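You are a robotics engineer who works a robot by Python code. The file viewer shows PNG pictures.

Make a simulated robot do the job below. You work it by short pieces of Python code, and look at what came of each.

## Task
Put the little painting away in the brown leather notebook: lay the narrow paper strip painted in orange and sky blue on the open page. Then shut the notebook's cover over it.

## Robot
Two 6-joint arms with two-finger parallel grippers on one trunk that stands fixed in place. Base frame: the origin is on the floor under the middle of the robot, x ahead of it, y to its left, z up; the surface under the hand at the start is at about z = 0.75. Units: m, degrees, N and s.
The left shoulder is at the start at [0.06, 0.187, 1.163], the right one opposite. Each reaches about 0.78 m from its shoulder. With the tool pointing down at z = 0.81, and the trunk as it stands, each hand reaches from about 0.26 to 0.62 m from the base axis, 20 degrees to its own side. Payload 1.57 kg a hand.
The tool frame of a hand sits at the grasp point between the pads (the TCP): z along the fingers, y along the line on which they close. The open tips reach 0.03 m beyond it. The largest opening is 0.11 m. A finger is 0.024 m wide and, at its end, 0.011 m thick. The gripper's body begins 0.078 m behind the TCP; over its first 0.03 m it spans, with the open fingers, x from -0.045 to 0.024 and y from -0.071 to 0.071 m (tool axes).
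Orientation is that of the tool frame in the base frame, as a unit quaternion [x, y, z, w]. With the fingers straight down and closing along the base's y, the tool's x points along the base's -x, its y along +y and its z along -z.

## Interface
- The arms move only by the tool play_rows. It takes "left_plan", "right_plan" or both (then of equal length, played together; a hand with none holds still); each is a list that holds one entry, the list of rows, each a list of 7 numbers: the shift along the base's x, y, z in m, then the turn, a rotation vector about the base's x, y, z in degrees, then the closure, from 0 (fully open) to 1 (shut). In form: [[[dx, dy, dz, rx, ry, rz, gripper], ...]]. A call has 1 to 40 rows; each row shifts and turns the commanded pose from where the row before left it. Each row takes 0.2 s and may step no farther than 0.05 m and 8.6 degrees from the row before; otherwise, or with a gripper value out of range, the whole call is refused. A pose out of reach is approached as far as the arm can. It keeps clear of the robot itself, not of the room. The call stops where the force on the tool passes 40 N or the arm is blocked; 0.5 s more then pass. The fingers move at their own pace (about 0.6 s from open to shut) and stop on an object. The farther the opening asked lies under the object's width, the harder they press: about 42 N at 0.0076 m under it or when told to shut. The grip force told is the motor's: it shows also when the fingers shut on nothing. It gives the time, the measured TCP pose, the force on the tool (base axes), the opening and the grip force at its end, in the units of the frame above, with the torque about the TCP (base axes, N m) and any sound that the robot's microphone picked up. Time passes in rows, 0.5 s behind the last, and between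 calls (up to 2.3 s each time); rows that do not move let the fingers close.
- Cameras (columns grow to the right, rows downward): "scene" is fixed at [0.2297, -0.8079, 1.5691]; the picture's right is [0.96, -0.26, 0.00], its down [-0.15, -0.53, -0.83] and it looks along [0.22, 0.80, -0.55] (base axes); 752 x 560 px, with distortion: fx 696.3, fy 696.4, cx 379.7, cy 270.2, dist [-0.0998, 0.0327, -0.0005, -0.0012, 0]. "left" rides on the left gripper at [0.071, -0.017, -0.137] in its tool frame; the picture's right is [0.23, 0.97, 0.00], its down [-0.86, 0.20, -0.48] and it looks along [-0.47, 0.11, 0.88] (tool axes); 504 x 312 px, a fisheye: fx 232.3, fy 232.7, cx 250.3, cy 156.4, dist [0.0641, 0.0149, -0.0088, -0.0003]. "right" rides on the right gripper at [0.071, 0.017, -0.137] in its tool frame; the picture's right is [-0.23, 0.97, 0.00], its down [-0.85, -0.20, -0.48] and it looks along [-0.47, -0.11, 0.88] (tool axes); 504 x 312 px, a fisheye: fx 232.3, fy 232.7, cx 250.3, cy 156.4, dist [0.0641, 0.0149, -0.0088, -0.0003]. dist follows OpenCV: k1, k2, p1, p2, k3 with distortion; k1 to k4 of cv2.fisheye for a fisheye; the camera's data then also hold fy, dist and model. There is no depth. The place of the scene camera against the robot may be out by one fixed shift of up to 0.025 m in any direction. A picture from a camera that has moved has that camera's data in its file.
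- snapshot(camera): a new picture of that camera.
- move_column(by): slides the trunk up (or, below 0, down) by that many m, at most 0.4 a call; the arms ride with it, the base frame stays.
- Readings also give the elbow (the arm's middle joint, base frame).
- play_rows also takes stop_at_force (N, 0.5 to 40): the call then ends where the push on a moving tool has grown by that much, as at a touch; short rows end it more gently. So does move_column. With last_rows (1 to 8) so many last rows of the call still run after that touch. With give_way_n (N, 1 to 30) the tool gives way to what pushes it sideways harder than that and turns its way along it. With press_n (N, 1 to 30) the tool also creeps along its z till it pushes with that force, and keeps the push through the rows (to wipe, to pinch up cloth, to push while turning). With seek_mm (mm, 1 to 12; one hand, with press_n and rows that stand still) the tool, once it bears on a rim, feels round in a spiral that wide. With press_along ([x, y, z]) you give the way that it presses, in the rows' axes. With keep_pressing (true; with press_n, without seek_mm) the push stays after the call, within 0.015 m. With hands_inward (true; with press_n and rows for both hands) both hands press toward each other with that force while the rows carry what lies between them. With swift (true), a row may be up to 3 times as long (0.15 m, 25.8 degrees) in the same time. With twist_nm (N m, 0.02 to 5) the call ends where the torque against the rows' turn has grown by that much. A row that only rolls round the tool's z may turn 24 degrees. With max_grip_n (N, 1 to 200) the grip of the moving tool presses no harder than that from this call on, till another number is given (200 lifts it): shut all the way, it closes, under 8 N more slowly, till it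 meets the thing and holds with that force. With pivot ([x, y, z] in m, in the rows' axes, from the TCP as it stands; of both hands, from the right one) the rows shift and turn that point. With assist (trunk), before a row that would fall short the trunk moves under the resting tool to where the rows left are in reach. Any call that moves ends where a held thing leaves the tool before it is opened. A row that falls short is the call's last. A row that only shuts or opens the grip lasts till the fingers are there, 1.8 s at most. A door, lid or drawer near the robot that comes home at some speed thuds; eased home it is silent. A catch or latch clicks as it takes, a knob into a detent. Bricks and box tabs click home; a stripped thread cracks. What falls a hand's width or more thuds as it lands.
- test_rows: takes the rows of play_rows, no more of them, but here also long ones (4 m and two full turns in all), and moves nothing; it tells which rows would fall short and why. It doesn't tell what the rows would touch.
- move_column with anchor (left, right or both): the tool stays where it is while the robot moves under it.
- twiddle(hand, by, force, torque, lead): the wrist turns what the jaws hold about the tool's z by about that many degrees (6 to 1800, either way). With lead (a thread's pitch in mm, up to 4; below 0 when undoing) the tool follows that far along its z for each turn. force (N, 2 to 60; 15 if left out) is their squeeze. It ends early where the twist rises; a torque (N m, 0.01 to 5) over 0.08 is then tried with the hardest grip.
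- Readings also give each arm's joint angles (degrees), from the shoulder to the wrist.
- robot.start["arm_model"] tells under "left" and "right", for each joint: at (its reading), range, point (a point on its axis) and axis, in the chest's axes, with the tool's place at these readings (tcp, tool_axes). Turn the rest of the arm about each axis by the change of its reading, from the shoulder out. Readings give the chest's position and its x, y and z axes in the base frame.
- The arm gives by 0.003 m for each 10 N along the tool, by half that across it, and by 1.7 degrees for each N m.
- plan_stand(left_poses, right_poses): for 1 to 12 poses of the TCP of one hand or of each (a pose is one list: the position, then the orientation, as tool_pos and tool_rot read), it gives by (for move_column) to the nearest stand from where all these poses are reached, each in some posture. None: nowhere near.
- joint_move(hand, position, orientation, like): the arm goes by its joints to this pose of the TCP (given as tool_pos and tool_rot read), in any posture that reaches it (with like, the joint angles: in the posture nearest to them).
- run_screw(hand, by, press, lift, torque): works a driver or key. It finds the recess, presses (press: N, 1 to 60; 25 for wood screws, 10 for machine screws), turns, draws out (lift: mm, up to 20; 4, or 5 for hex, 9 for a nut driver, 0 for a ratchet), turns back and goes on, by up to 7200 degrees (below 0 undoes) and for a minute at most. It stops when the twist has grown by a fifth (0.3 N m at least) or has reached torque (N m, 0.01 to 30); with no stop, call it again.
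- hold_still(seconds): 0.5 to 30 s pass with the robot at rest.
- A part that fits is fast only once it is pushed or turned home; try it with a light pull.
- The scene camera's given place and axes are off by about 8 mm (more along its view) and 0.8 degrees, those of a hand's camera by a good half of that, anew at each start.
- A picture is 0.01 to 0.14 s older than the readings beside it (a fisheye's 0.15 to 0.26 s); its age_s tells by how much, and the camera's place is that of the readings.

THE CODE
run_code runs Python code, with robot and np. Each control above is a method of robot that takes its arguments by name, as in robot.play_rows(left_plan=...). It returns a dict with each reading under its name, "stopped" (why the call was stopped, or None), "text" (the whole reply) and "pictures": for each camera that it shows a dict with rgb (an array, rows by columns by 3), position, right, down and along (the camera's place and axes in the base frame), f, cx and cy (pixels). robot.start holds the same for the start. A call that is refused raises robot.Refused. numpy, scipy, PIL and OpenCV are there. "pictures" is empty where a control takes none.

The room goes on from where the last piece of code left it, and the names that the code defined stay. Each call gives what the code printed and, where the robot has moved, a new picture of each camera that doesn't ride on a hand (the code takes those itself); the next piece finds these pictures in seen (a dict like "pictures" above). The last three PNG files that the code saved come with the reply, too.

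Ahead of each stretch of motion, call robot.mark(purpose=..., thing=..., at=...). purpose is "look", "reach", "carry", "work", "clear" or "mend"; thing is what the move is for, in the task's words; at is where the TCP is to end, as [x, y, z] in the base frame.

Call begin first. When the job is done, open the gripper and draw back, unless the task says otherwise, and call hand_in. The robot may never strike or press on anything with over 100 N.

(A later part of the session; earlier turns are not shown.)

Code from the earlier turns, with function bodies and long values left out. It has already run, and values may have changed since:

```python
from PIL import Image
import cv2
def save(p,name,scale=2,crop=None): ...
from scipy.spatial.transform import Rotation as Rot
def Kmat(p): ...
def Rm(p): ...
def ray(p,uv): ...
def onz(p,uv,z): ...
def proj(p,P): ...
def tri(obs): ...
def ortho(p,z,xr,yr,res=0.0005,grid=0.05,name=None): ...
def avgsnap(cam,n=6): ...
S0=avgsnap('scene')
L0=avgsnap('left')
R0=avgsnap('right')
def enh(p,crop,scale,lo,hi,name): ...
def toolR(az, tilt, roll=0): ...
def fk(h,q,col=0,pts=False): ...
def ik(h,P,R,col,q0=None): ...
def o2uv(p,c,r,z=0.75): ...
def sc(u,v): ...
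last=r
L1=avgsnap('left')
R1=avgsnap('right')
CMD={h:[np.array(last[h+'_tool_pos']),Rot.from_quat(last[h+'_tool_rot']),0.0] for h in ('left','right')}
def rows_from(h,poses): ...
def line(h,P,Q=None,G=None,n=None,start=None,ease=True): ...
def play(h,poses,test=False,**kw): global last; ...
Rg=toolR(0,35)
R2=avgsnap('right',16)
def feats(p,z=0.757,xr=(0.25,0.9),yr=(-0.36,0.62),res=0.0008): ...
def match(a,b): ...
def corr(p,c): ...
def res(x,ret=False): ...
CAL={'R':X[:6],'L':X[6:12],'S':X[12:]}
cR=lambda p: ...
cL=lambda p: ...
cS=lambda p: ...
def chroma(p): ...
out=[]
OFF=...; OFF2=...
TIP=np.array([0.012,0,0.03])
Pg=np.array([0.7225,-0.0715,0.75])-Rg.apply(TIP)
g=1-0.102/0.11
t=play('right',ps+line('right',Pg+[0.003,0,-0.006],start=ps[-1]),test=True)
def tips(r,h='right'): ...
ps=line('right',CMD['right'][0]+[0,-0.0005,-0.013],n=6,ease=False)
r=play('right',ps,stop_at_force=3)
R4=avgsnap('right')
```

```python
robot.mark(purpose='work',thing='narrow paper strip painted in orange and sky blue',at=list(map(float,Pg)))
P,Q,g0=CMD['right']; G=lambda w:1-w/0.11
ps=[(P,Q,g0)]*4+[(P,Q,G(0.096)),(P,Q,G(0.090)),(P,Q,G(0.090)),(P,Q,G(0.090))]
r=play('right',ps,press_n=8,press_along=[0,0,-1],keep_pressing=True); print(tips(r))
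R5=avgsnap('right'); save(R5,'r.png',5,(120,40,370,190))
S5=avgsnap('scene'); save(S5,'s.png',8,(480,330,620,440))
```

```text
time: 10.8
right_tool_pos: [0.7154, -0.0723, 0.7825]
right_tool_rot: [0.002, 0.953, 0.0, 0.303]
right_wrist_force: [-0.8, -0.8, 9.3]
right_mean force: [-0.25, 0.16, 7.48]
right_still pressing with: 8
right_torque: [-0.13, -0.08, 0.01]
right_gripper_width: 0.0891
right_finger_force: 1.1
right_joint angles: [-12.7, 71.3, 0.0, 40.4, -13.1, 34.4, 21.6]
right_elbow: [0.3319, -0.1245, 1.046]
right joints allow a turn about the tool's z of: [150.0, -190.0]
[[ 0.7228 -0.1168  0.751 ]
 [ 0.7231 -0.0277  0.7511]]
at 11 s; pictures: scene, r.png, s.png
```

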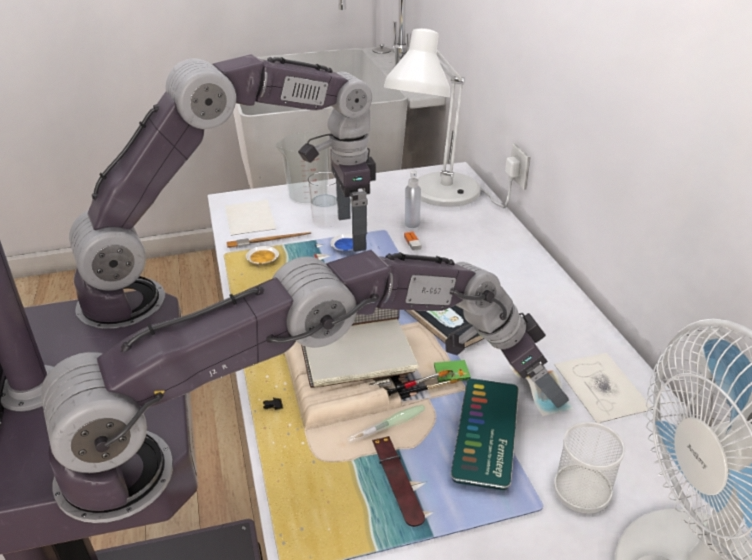

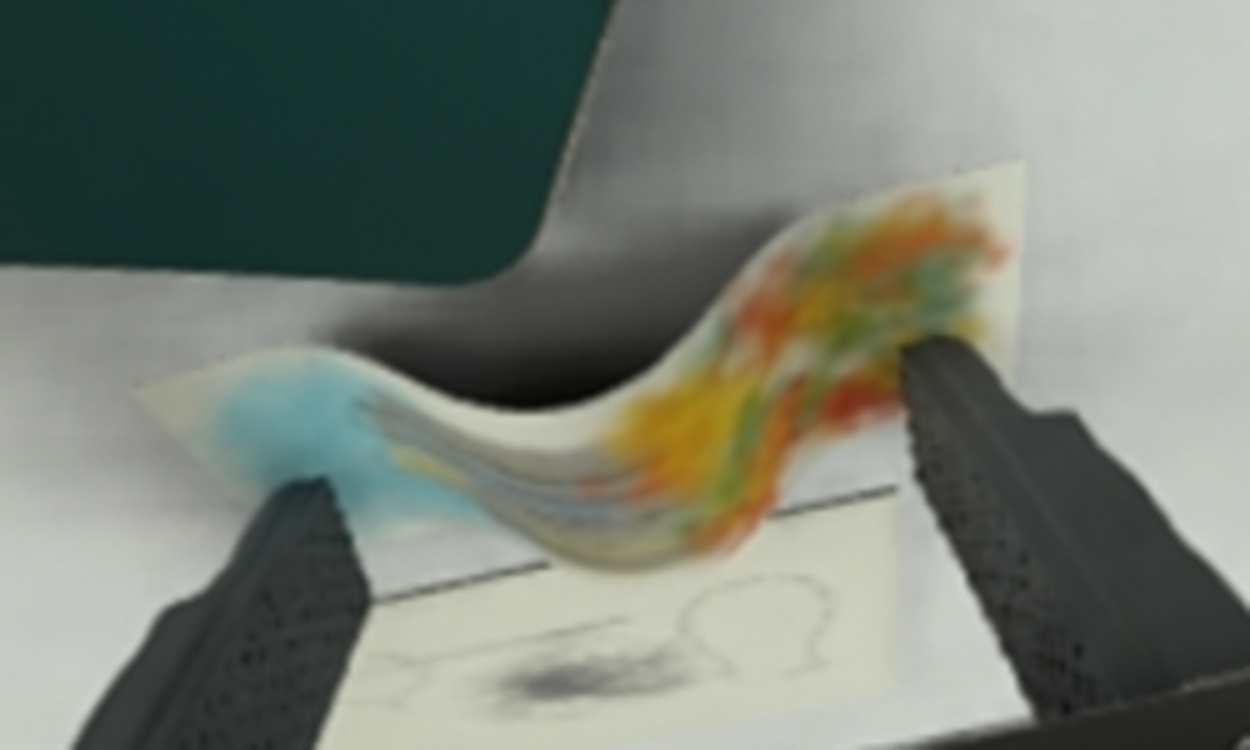

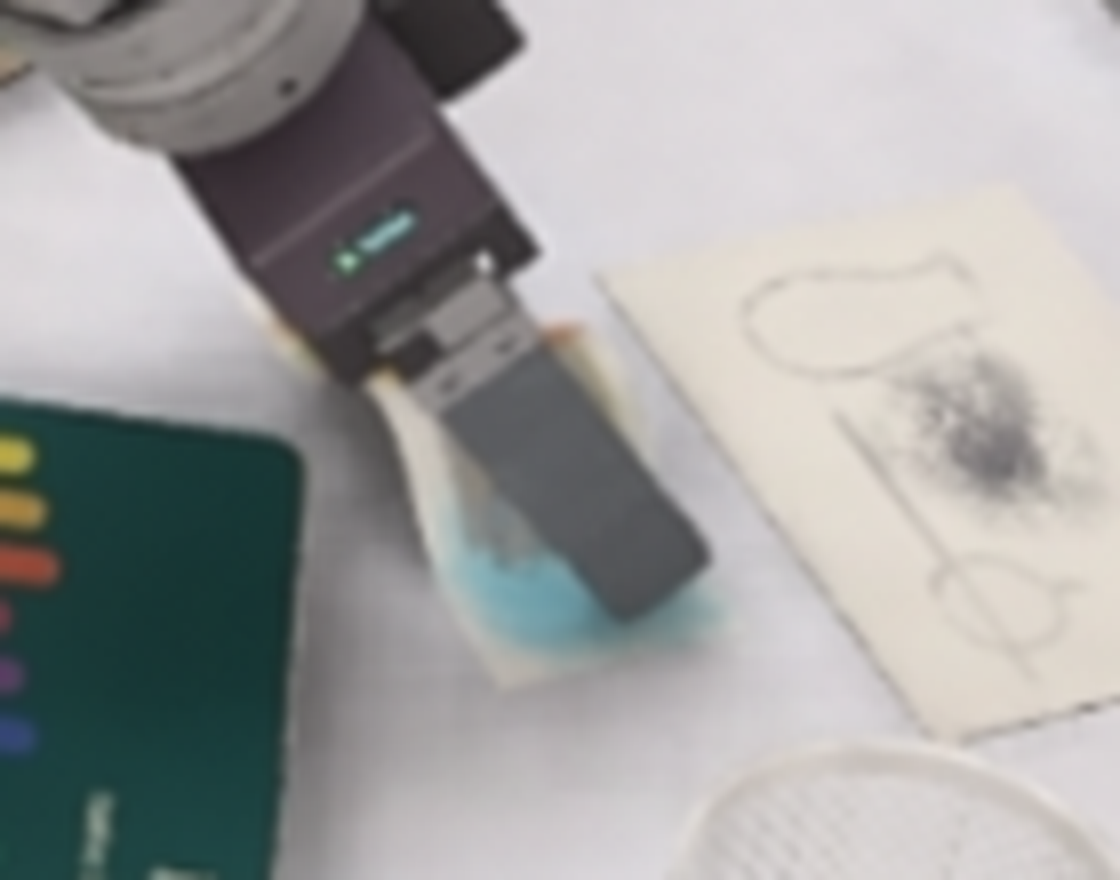

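```python
P,Q,g0=CMD['right']
ps=[(P,Q,G(w)) for w in np.linspace(0.083,0.032,8)]+[(P,Q,G(0.032))]
r=play('right',ps,press_n=7,press_along=[0,0,-1],keep_pressing=True); print(tips(r))
R6=avgsnap('right'); save(R6,'r.png',5,(120,40,370,210))
S6=avgsnap('scene'); save(S6,'s.png',8,(480,330,620,440))
```

```text
time: 14.6
right_tool_pos: [0.7161, -0.0712, 0.7821]
right_tool_rot: [0.0, 0.952, 0.002, 0.305]
right_wrist_force: [0.3, -0.8, 6.6]
right_mean force: [0.03, -0.32, 6.88]
right_still pressing with: 7
right_torque: [-0.06, -0.1, -0.04]
right_gripper_width: 0.0303
right_finger_force: 0.9
right_joint angles: [-12.6, 70.6, 0.0, 42.2, -13.2, 32.9, 21.5]
right_elbow: [0.3327, -0.1222, 1.0457]
right joints allow a turn about the tool's z of: [150.0, -190.0]
[[ 0.7238 -0.0862  0.7507]
 [ 0.7237 -0.0559  0.7508]]
at 15 s; pictures: scene, r.png, s.png
```

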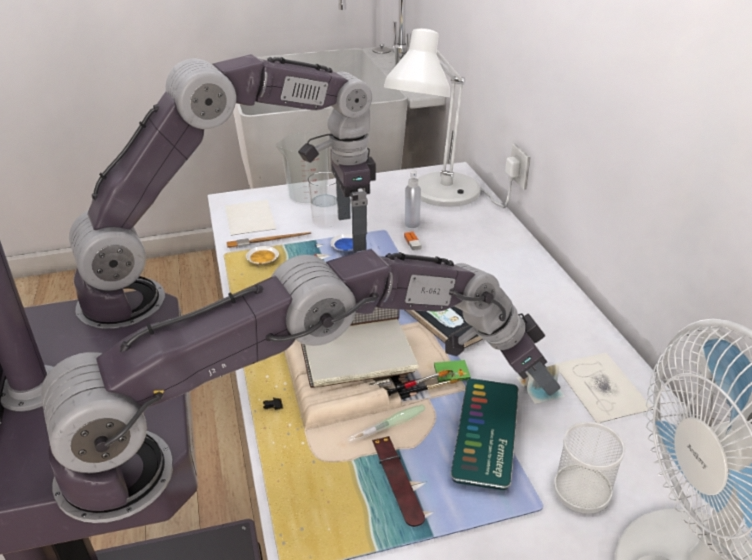

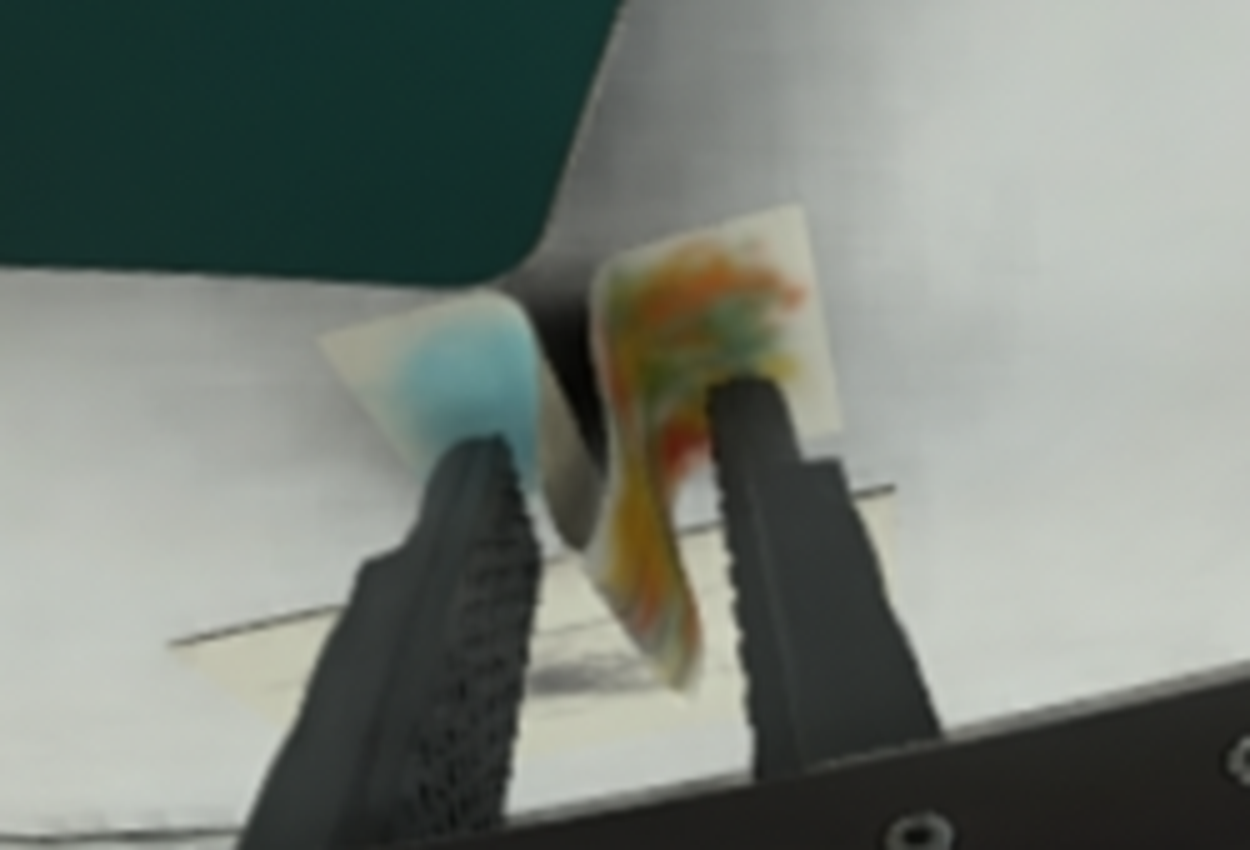

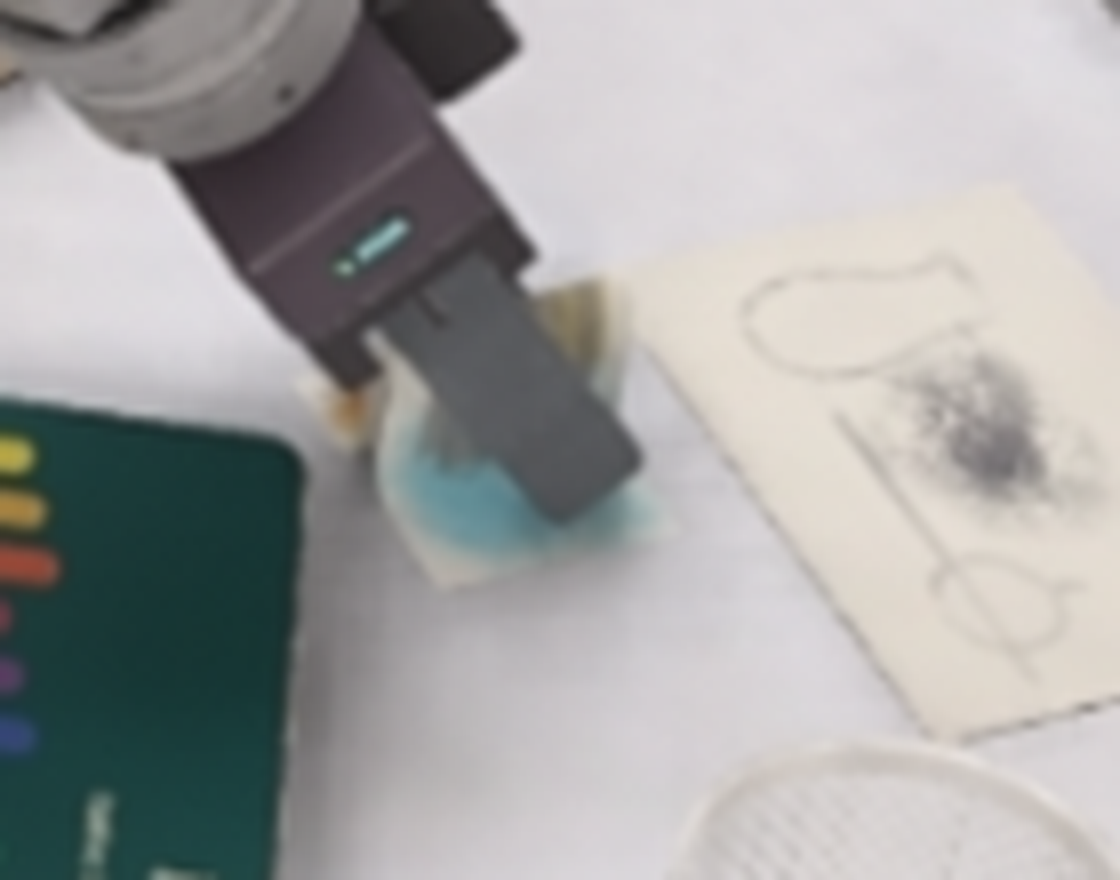

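```python
def plane_img(p,o,ex,ey,w,h,res,name=None,grid=0.01):
    a=np.arange(-w/2,w/2,res); b=np.arange(h/2,-h/2,-res); A,B=np.meshgrid(a,b)
    P=np.array(o)+A[...,None]*np.array(ex)+B[...,None]*np.array(ey)
    uv=proj(p,P.reshape(-1,3)).reshape(*A.shape,2).astype(np.float32)
    im=cv2.remap(p['rgb'],uv[...,0],uv[...,1],cv2.INTER_CUBIC).copy()
    if grid:
        for i in range(-30,31):
            for j in range(-30,31):
                cv2.drawMarker(im,(int((i*grid+w/2)/res),int((h/2-j*grid)/res)),(255,0,0) if (i or j) else (0,0,255),cv2.MARKER_CROSS,6 if (i or j) else 14,1)
    if name: Image.fromarray(im).save(name)
    return im
a=plane_img(cR(R6),[0.695,-0.0715,0.77],[0,-1,0],[0,0,1],0.14,0.07,0.00012)
b=plane_img(cR(R5),[0.695,-0.0715,0.77],[0,-1,0],[0,0,1],0.14,0.07,0.00012)
Image.fromarray(np.vstack([a,b])).save('p.png')
```

```text
at 15 s; pictures: p.png
```

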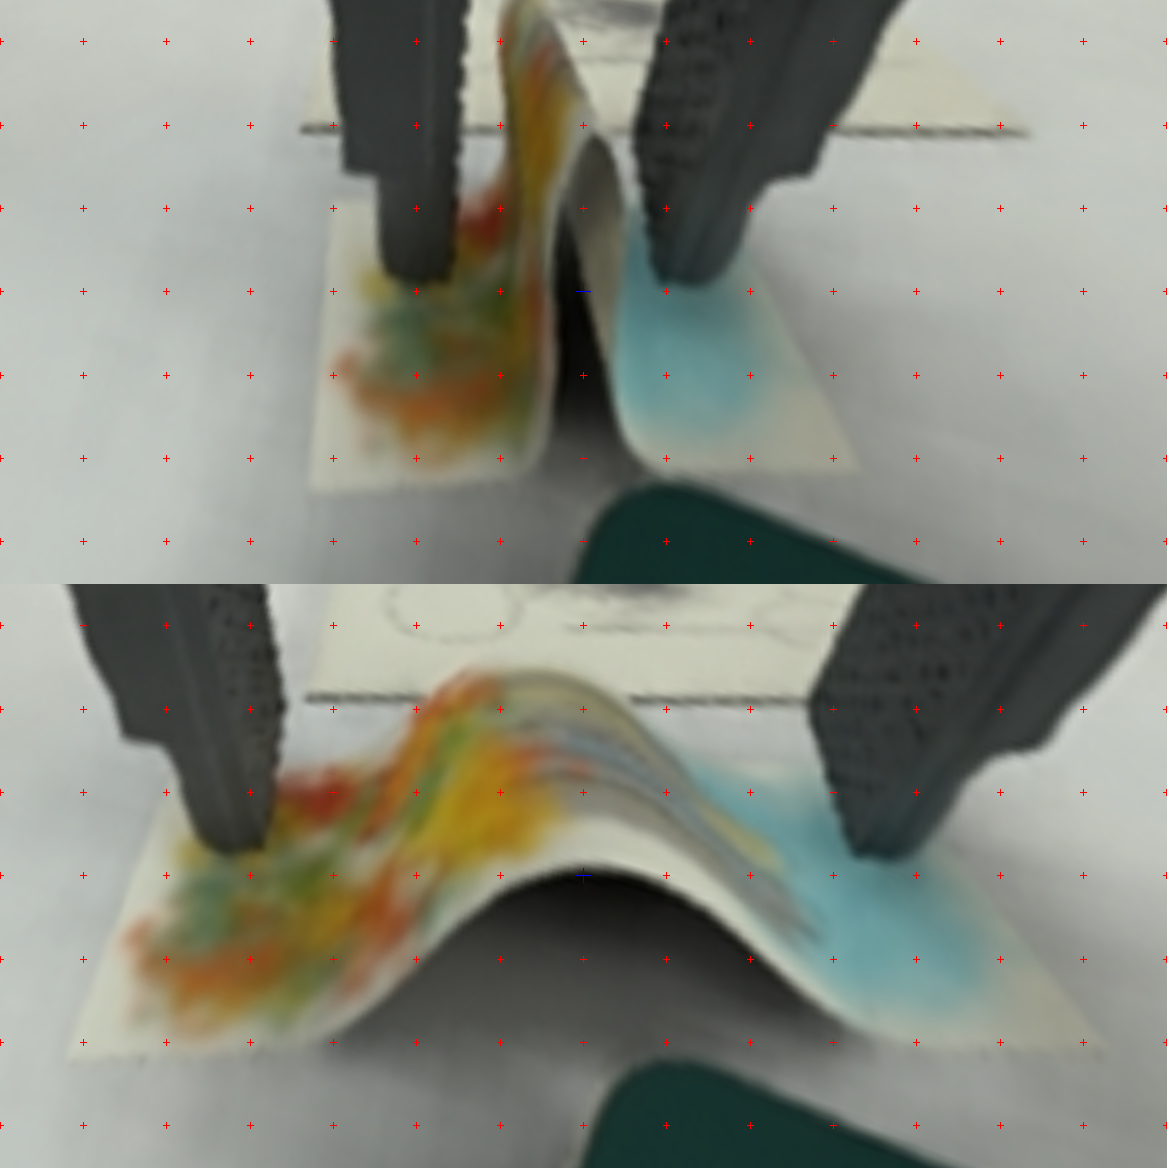

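```python
robot.mark(purpose='carry',thing='narrow paper strip painted in orange and sky blue',at=[0.44,0.055,0.81])
P,Q,g0=CMD['right']
ps=[(P+[0,0,dz],Q,G(w)) for dz,w in [(0.002,0.031),(0.004,0.027),(0.006,0.022),(0.008,0.017),(0.010,0.017),(0.012,0.017)]]
r=play('right',ps); print(tips(r))
R7=avgsnap('right',2); save(R7,'r.png',5,(120,40,370,210))
S7=avgsnap('scene',2); save(S7,'s.png',8,(480,330,620,440))
a=plane_img(cR(R7),[0.695,-0.0715,0.78],[0,-1,0],[0,0,1],0.14,0.09,0.00012,'p.png')
```

```text
time: 16.0
right_tool_pos: [0.7144, -0.0707, 0.7888]
right_tool_rot: [0.0, 0.954, 0.002, 0.3]
right_wrist_force: [0.4, 0.2, -0.1]
right_torque: [0.01, 0.01, 0.01]
right_gripper_width: 0.016
right_finger_force: 0.1
right_joint angles: [-12.5, 69.8, 0.0, 41.7, -12.2, 34.7, 20.5]
right_elbow: [0.3334, -0.1253, 1.0518]
right joints allow a turn about the tool's z of: [150.0, -190.0]
[[ 0.7217 -0.0786  0.7573]
 [ 0.7217 -0.0626  0.7574]]
at 16 s; pictures: scene, r.png, s.png, p.png
```

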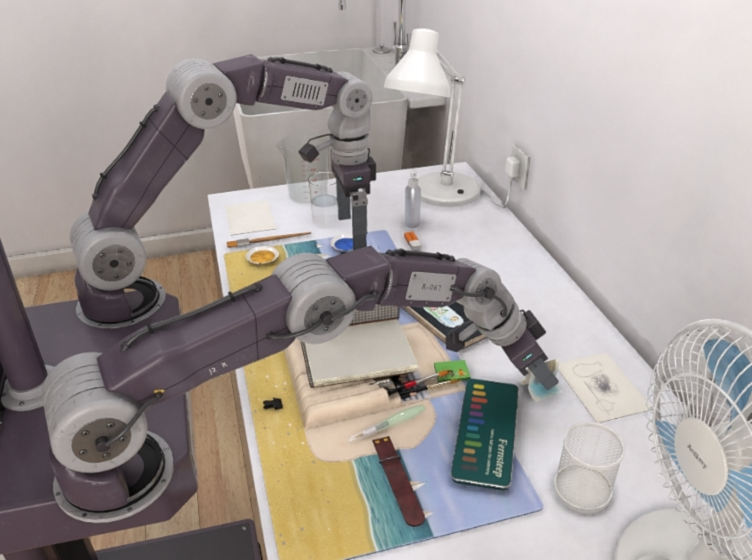

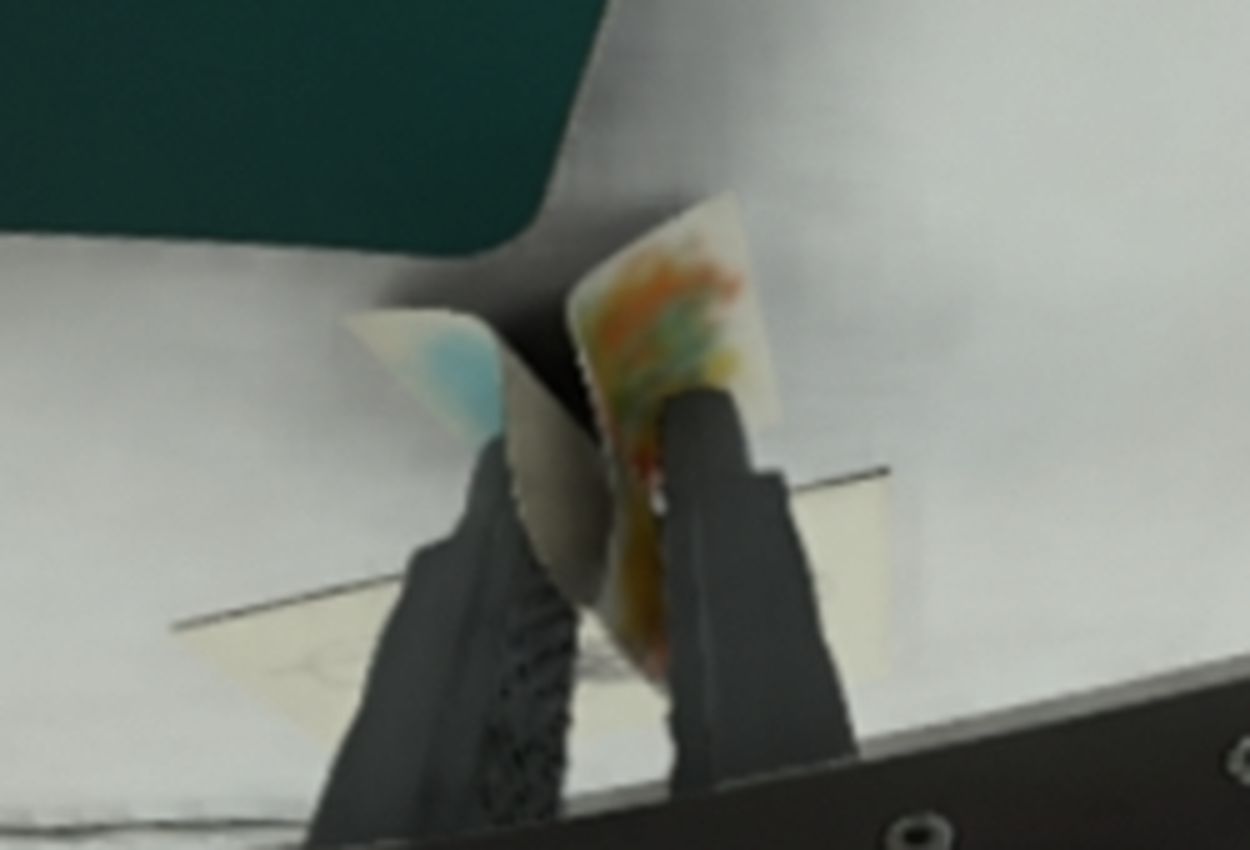

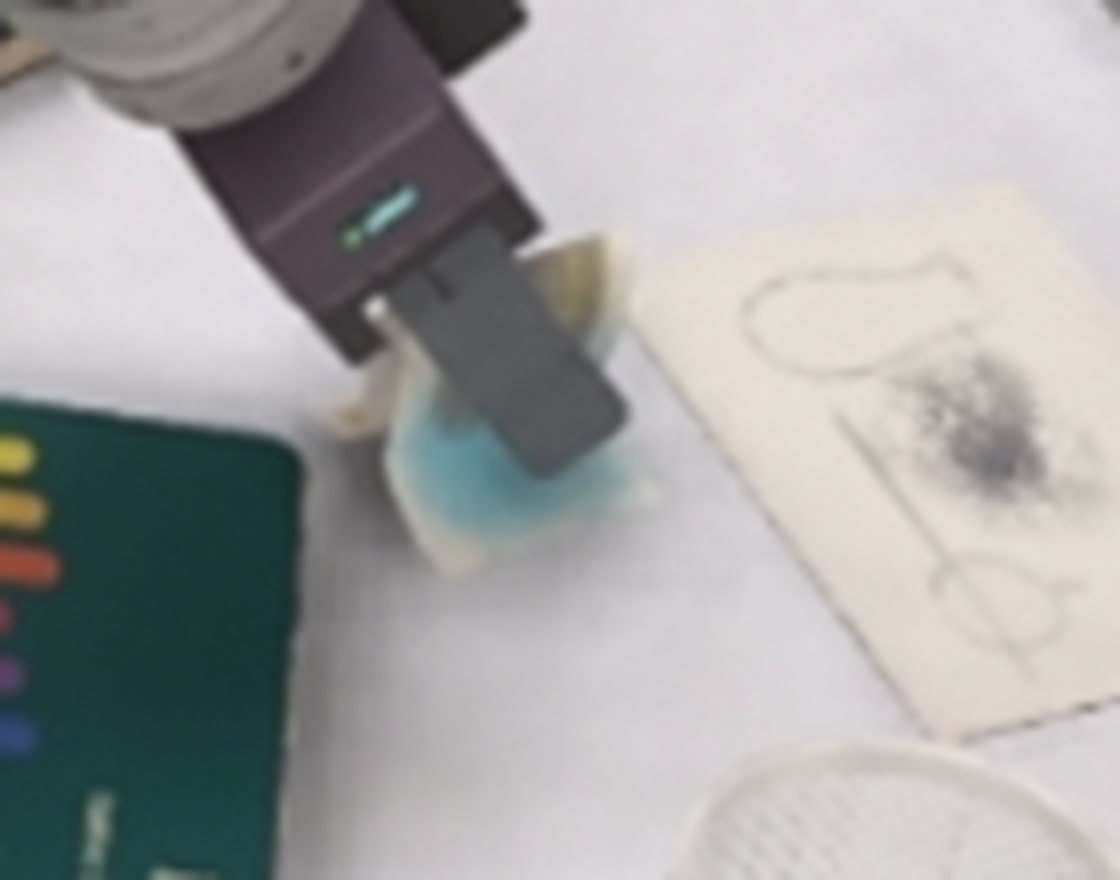

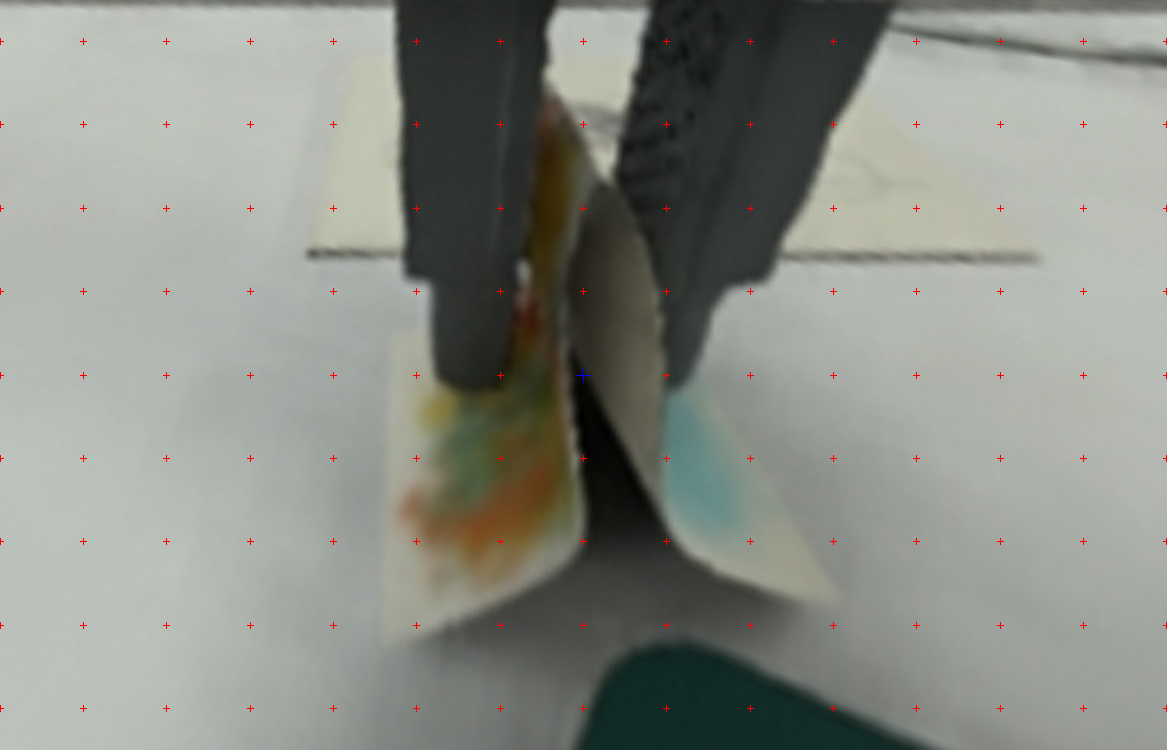

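```python
CMD['right'][0]=np.array(last['right_tool_pos']); CMD['right'][1]=Rot.from_quat(last['right_tool_rot'])
P,Q,g0=CMD['right']
ps=line('right',P+[-0.002,0,0.028],n=5)
r=play('right',ps); print(tips(r))
R8=avgsnap('right',2); save(R8,'r.png',5,(120,40,370,210))
S8=avgsnap('scene',2); save(S8,'s.png',8,(480,320,620,430))
a=plane_img(cR(R8),[0.693,-0.0715,0.808],[0,-1,0],[0,0,1],0.14,0.09,0.00012,'p.png')
```

```text
time: 17.3
right_tool_pos: [0.7125, -0.0724, 0.8188]
right_tool_rot: [0.0, 0.954, 0.002, 0.3]
right_wrist_force: [0.1, 0.0, -0.9]
right_torque: [0.02, 0.01, 0.01]
right_gripper_width: 0.016
right_finger_force: 0.0
right_joint angles: [-12.6, 66.5, 0.0, 42.0, -11.4, 37.6, 19.5]
right_elbow: [0.3279, -0.127, 1.0645]
right joints allow a turn about the tool's z of: [150.0, -190.0]
[[ 0.7198 -0.0803  0.7873]
 [ 0.7198 -0.0643  0.7874]]
at 17 s; pictures: scene, r.png, s.png, p.png
```

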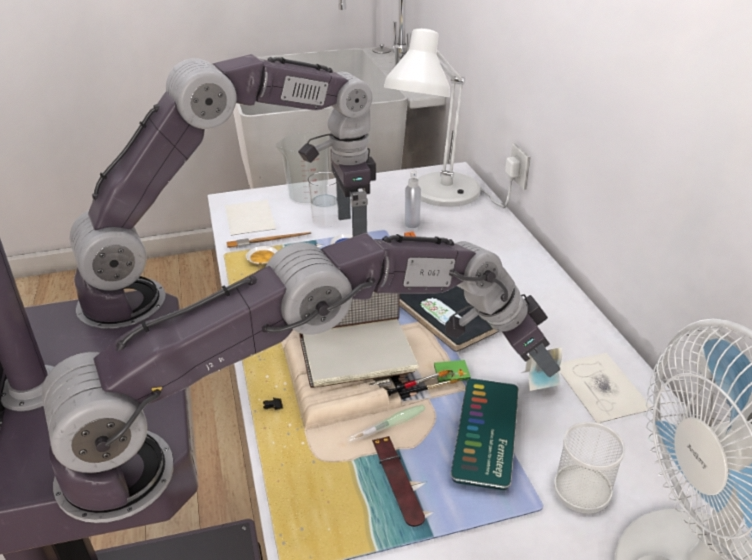

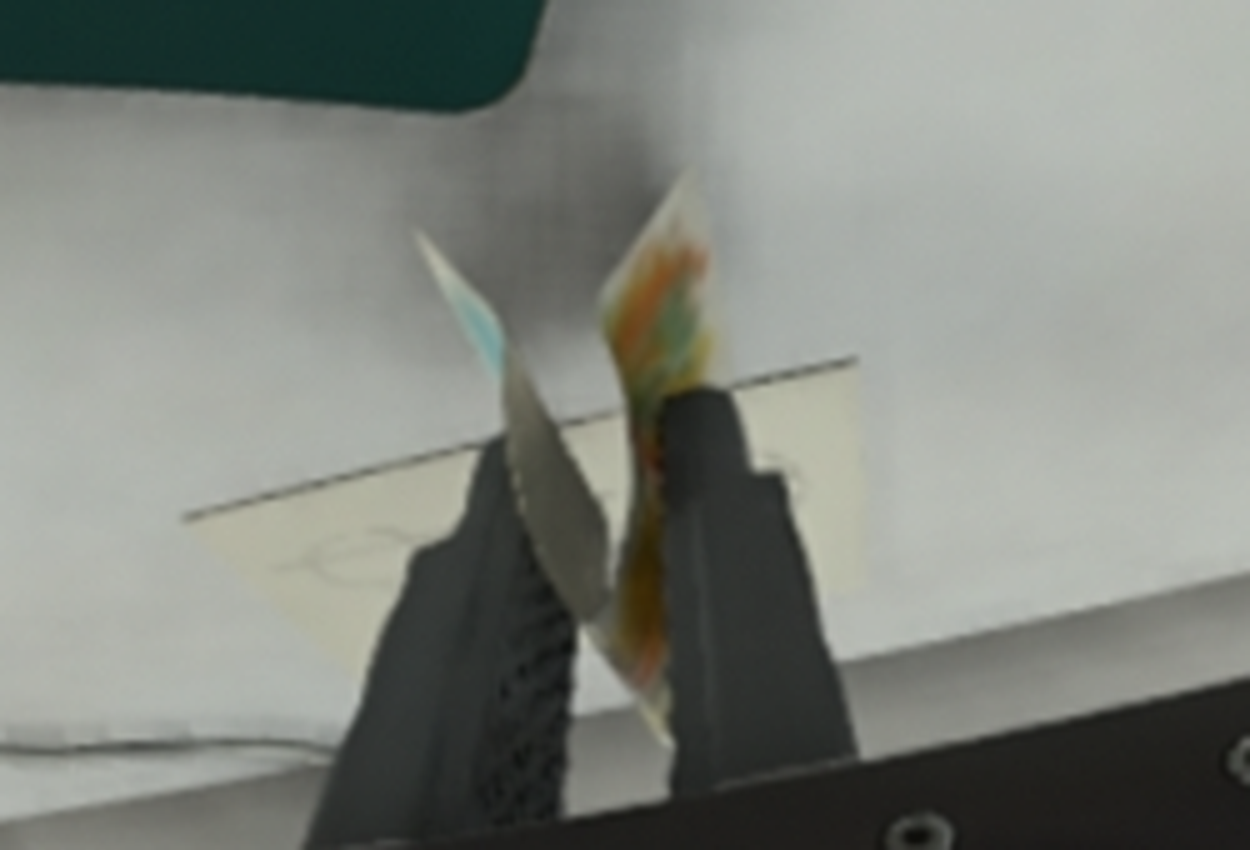

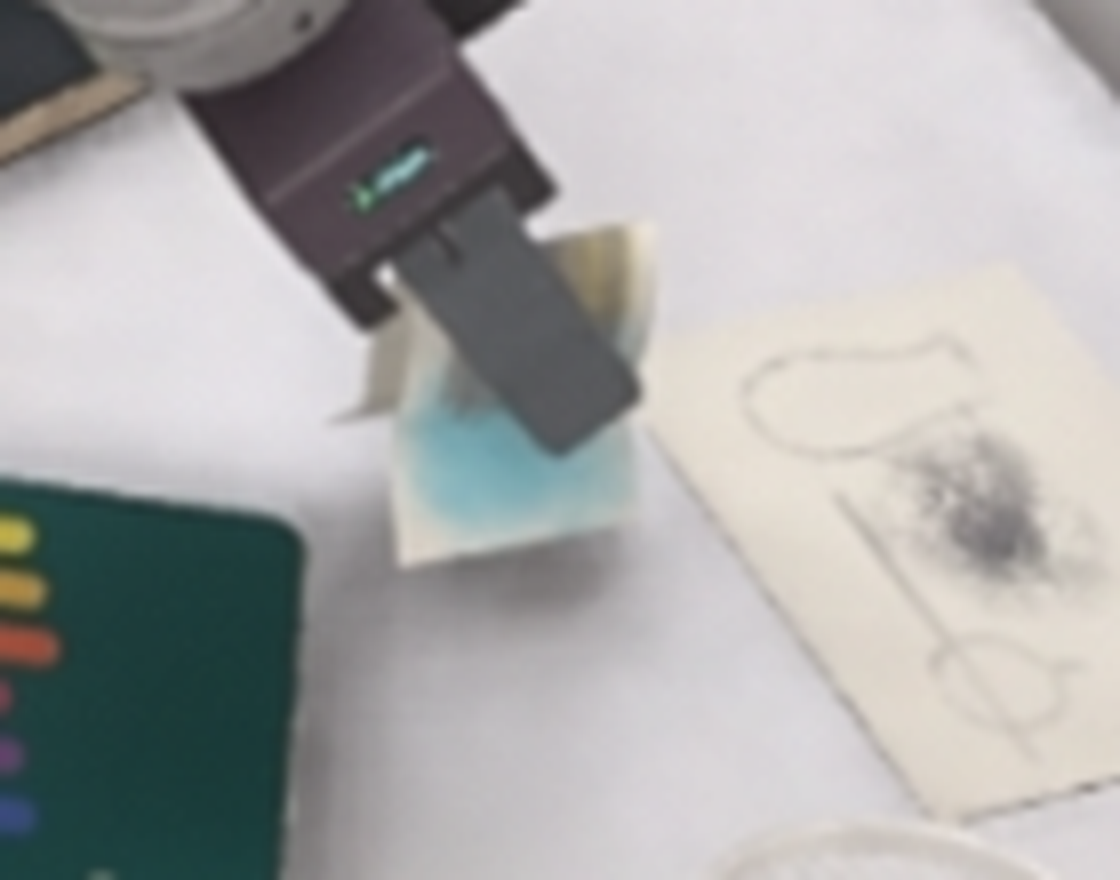

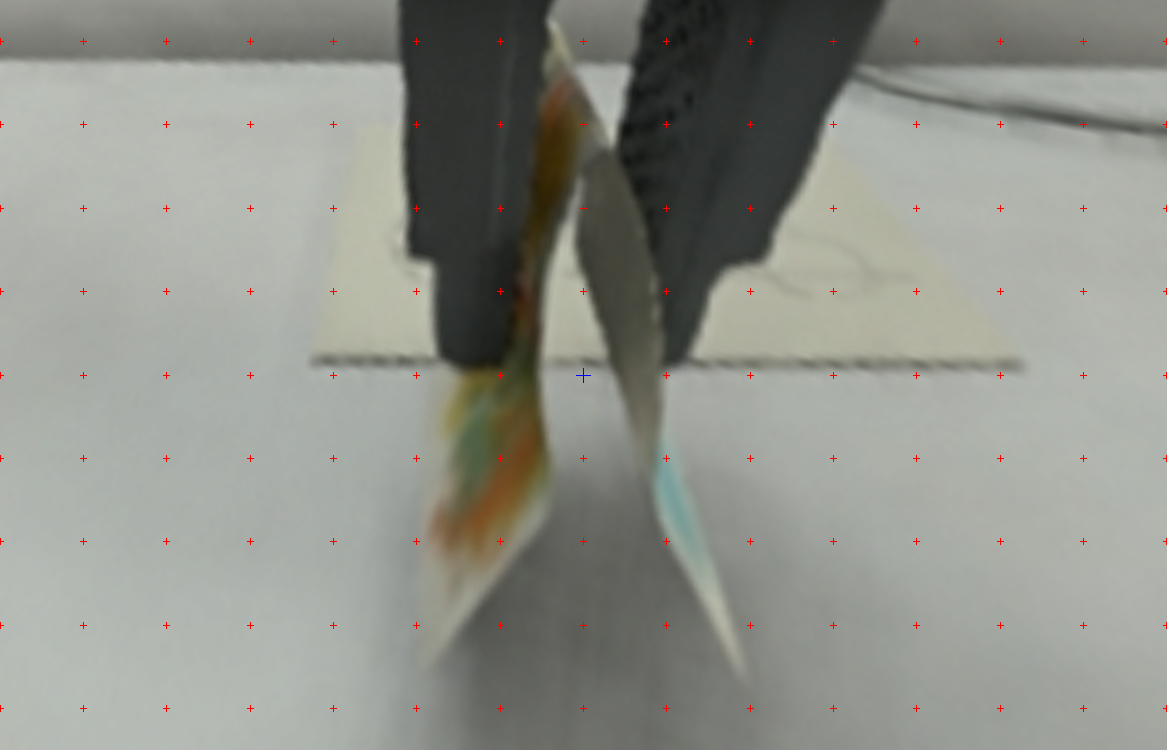

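```python
s25=lambda u,v:((u+.5)/2.5-.5,(v+.5)/2.5-.5)
Sc=cS(S0)
print('far outer',tri([(Sc,sc(1072,872)),(cR(R1),s25(891,277)),(cL(L0),o2uv(L0,623,540)),(cR(R0),o2uv(R0,585,535))]))
print('far hinge page',tri([(Sc,sc(925,556)),(cR(R1),s25(1094,248))]))
print('cover far top',tri([(Sc,sc(942,122)),(cL(L0),o2uv(L0,487,441)),(cR(R0),o2uv(R0,173,440)),(cL(L1),s25(140,408))]))
print('cover far hinge',tri([(Sc,sc(936,548)),(cL(L1),s25(322,270)),(cR(R1),s25(1099,250))]))
for z in (0.778,0.782): print(onz(Sc,[sc(268,648),sc(925,556),sc(1072,872),sc(335,988)],z).round(4))
print(onz(Sc,[sc(210,218),sc(942,122)],0.91).round(4))
ortho(Sc,0.78,(0.30,0.60),(-0.06,0.2),0.0003,grid=0.02,name='o.png')
ortho(cR(R1),0.78,(0.30,0.60),(-0.06,0.2),0.0003,grid=0.02,name='o2.png')
q=np.array(last['right_joint angles'])
for az in (88,-92):
  q=np.array(last['right_joint angles'])
  for t in np.linspace(0,1,9):
    R=toolR(az*t,35); tip=np.array([0.72,-0.072,0.84])*(1-t)+t*np.array([0.44,0.055,0.83])
    q,e=ik('right',tip-R.apply(TIP),R,-0.18,q); print(az,t,q.round(0),round(e,1))
```

```text
far outer (array([ 0.52914534, -0.00312781,  0.78633579]), [array([-0.4,  0.1]), array([-0.5,  1.5]), array([ 0.2, -0.5]), array([0.4, 0. ])])
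far hinge page (array([0.53385329, 0.12823886, 0.78376002]), [array([ 0., -0.]), array([-0., -0.])])
cover far top (array([0.53696341, 0.12966465, 0.91304287]), [array([0.3, 0.5]), array([ 0.2, -0.6]), array([0.9, 0.9]), array([-0.4, -1.1])])
cover far hinge (array([0.53603513, 0.13355745, 0.78132406]), [array([-1.3,  0.3]), array([-0.4,  2.3]), array([-0.5, -0.4])])
[[0.3646 0.1432 0.778 ]
 [0.5362 0.1355 0.778 ]
 [0.5333 0.0061 0.778 ]
 [0.3559 0.0131 0.778 ]]
[[0.3639 0.138  0.782 ]
 [0.5346 0.1305 0.782 ]
 [0.5317 0.0017 0.782 ]
 [0.3552 0.0086 0.782 ]]
[[0.358  0.1414 0.91  ]
 [0.5384 0.136  0.91  ]]
88 0.0 [-13.  64.   0.  35. -10.  47.  17.] 0.0
88 0.125 [-12.  52.   0.  60.  -1.  33.   2.] 0.0
88 0.25 [-12.  45.   0.  74.  13.  27. -20.] 0.0
88 0.375 [-11.  41.   0.  83.  29.  26. -45.] 0.0
88 0.5 [-11.  37.   0.  90.  41.  29. -65.] 0.0
88 0.625 [-11.  35.   0.  94.  47.  33. -81.] 0.0
88 0.75 [-11.  34.   0.  98.  49.  38. -92.] 0.0
88 0.875 [ -12.   33.    0.  100.   50.   43. -101.] 0.0
88 1.0 [ -14.   32.    0.  101.   48.   47. -108.] 0.0
-92 0.0 [-13.  64.   0.  35. -10.  47.  17.] 0.0
-92 0.125 [-19.  57.   0.  51. -24.  44.  43.] 0.0
-92 0.25 [-24.  54.   0.  56. -34.  50.  65.] 0.0
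-92 0.375 [-30.  54.   0.  56. -37.  59.  81.] 0.0
-92 0.5 [-34.  56.   0.  52. -37.  69.  93.] 0.0
-92 0.625 [-38.  60.   0.  45. -35.  81. 103.] 0.0
-92 0.75 [-41.  66.   0.  33. -33.  94. 112.] 0.0
-92 0.875 [-44.  75.   0.  14. -30. 109. 119.] 2.2
-92 1.0 [-46.  75.   0.  14. -26. 114. 131.] 8.0
at 17 s; pictures: o.png, o2.png
```

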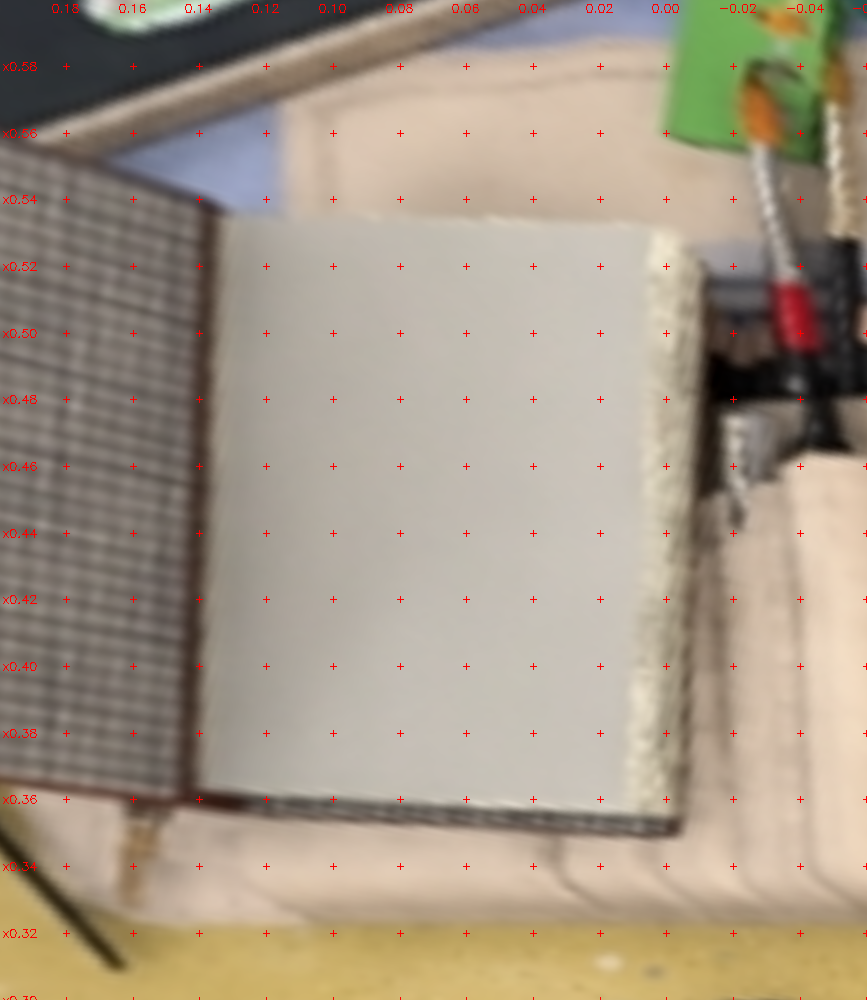

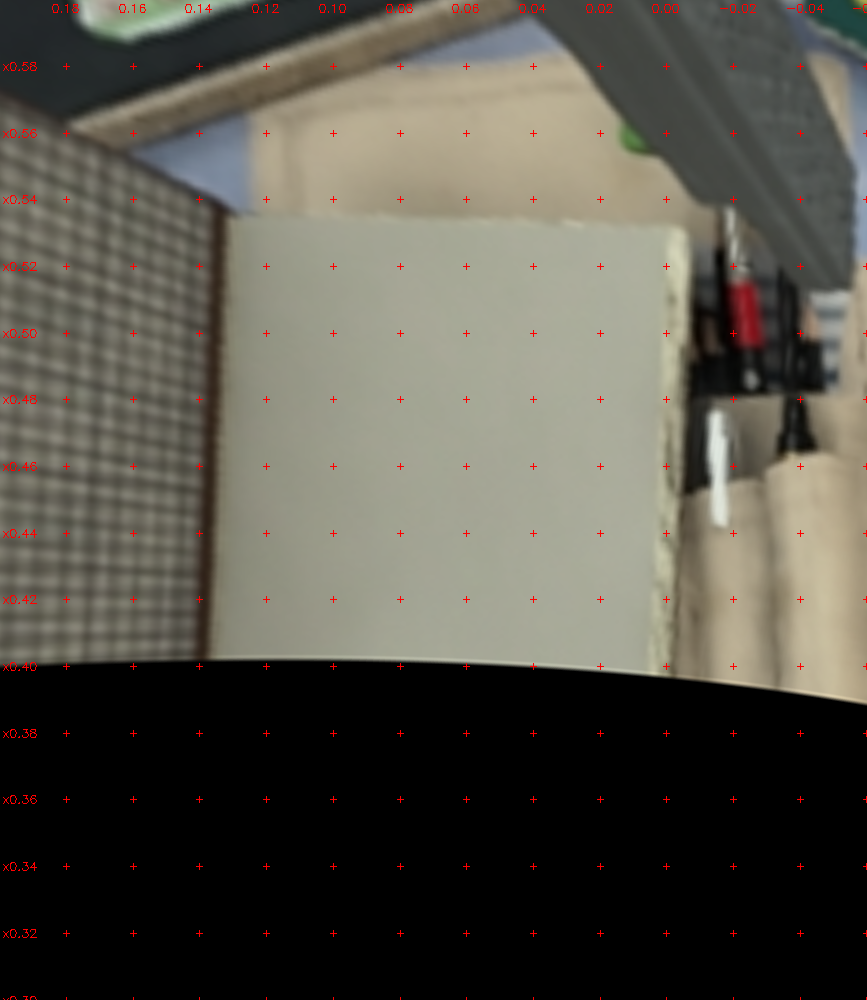

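```python
P,Q,g0=CMD['right']; tip0=P+Q.apply(TIP); tip1=np.array([0.445,0.068,0.818]); AZ=87.7
Rp=toolR(AZ,35)
robot.mark(purpose='carry',thing='narrow paper strip painted in orange and sky blue',at=list(map(float,np.array([0.445,0.068,0.786])-Rp.apply(TIP))))
n=20; ps=[]
c1=tip0+[-0.03,0.005,0.065]; c2=tip1+[0.05,-0.04,0.035]
for i in range(1,n+1):
    t=i/n; s=t*t*(3-2*t)*0.7+0.3*t
    tip=(1-s)**3*tip0+3*(1-s)**2*s*c1+3*(1-s)*s*s*c2+s**3*tip1
    R=toolR(AZ*(t*t*(3-2*t)),35); ps.append((tip-R.apply(TIP),R,g0))
print(np.abs(np.array(rows_from('right',ps))).max(0))
t=play('right',ps,test=True)
if 'every row' in t['text']:
    r=play('right',ps); print(tips(r))
    R9=avgsnap('right',2); save(R9,'r.png',2.5)
    S9=avgsnap('scene',2); save(S9,'s.png',6,(265,240,465,420))
    ortho(cR(R9),0.785,(0.30,0.60),(-0.06,0.2),0.0003,grid=0.02,name='o.png')
```

```text
[0.02312803 0.01145205 0.00709503 0.21807831 0.08809535 6.555575
 0.84545455]
every row is in reach
time: 21.7
right_tool_pos: [0.4448, 0.0588, 0.8499]
right_tool_rot: [-0.66, 0.688, 0.208, 0.217]
right_wrist_force: [-1.0, -0.6, -0.3]
right_torque: [0.01, 0.04, -0.01]
right_gripper_width: 0.016
right_finger_force: 0.2
right_joint angles: [-15.8, 34.3, 0.0, 99.9, 49.8, 45.6, -107.8]
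right_elbow: [0.242, -0.137, 1.2001]
right joints allow a turn about the tool's z of: [280.0, -60.0]
[[0.4531 0.0658 0.8184]
 [0.4371 0.0665 0.8184]]
at 22 s; pictures: scene, r.png, s.png, o.png
```

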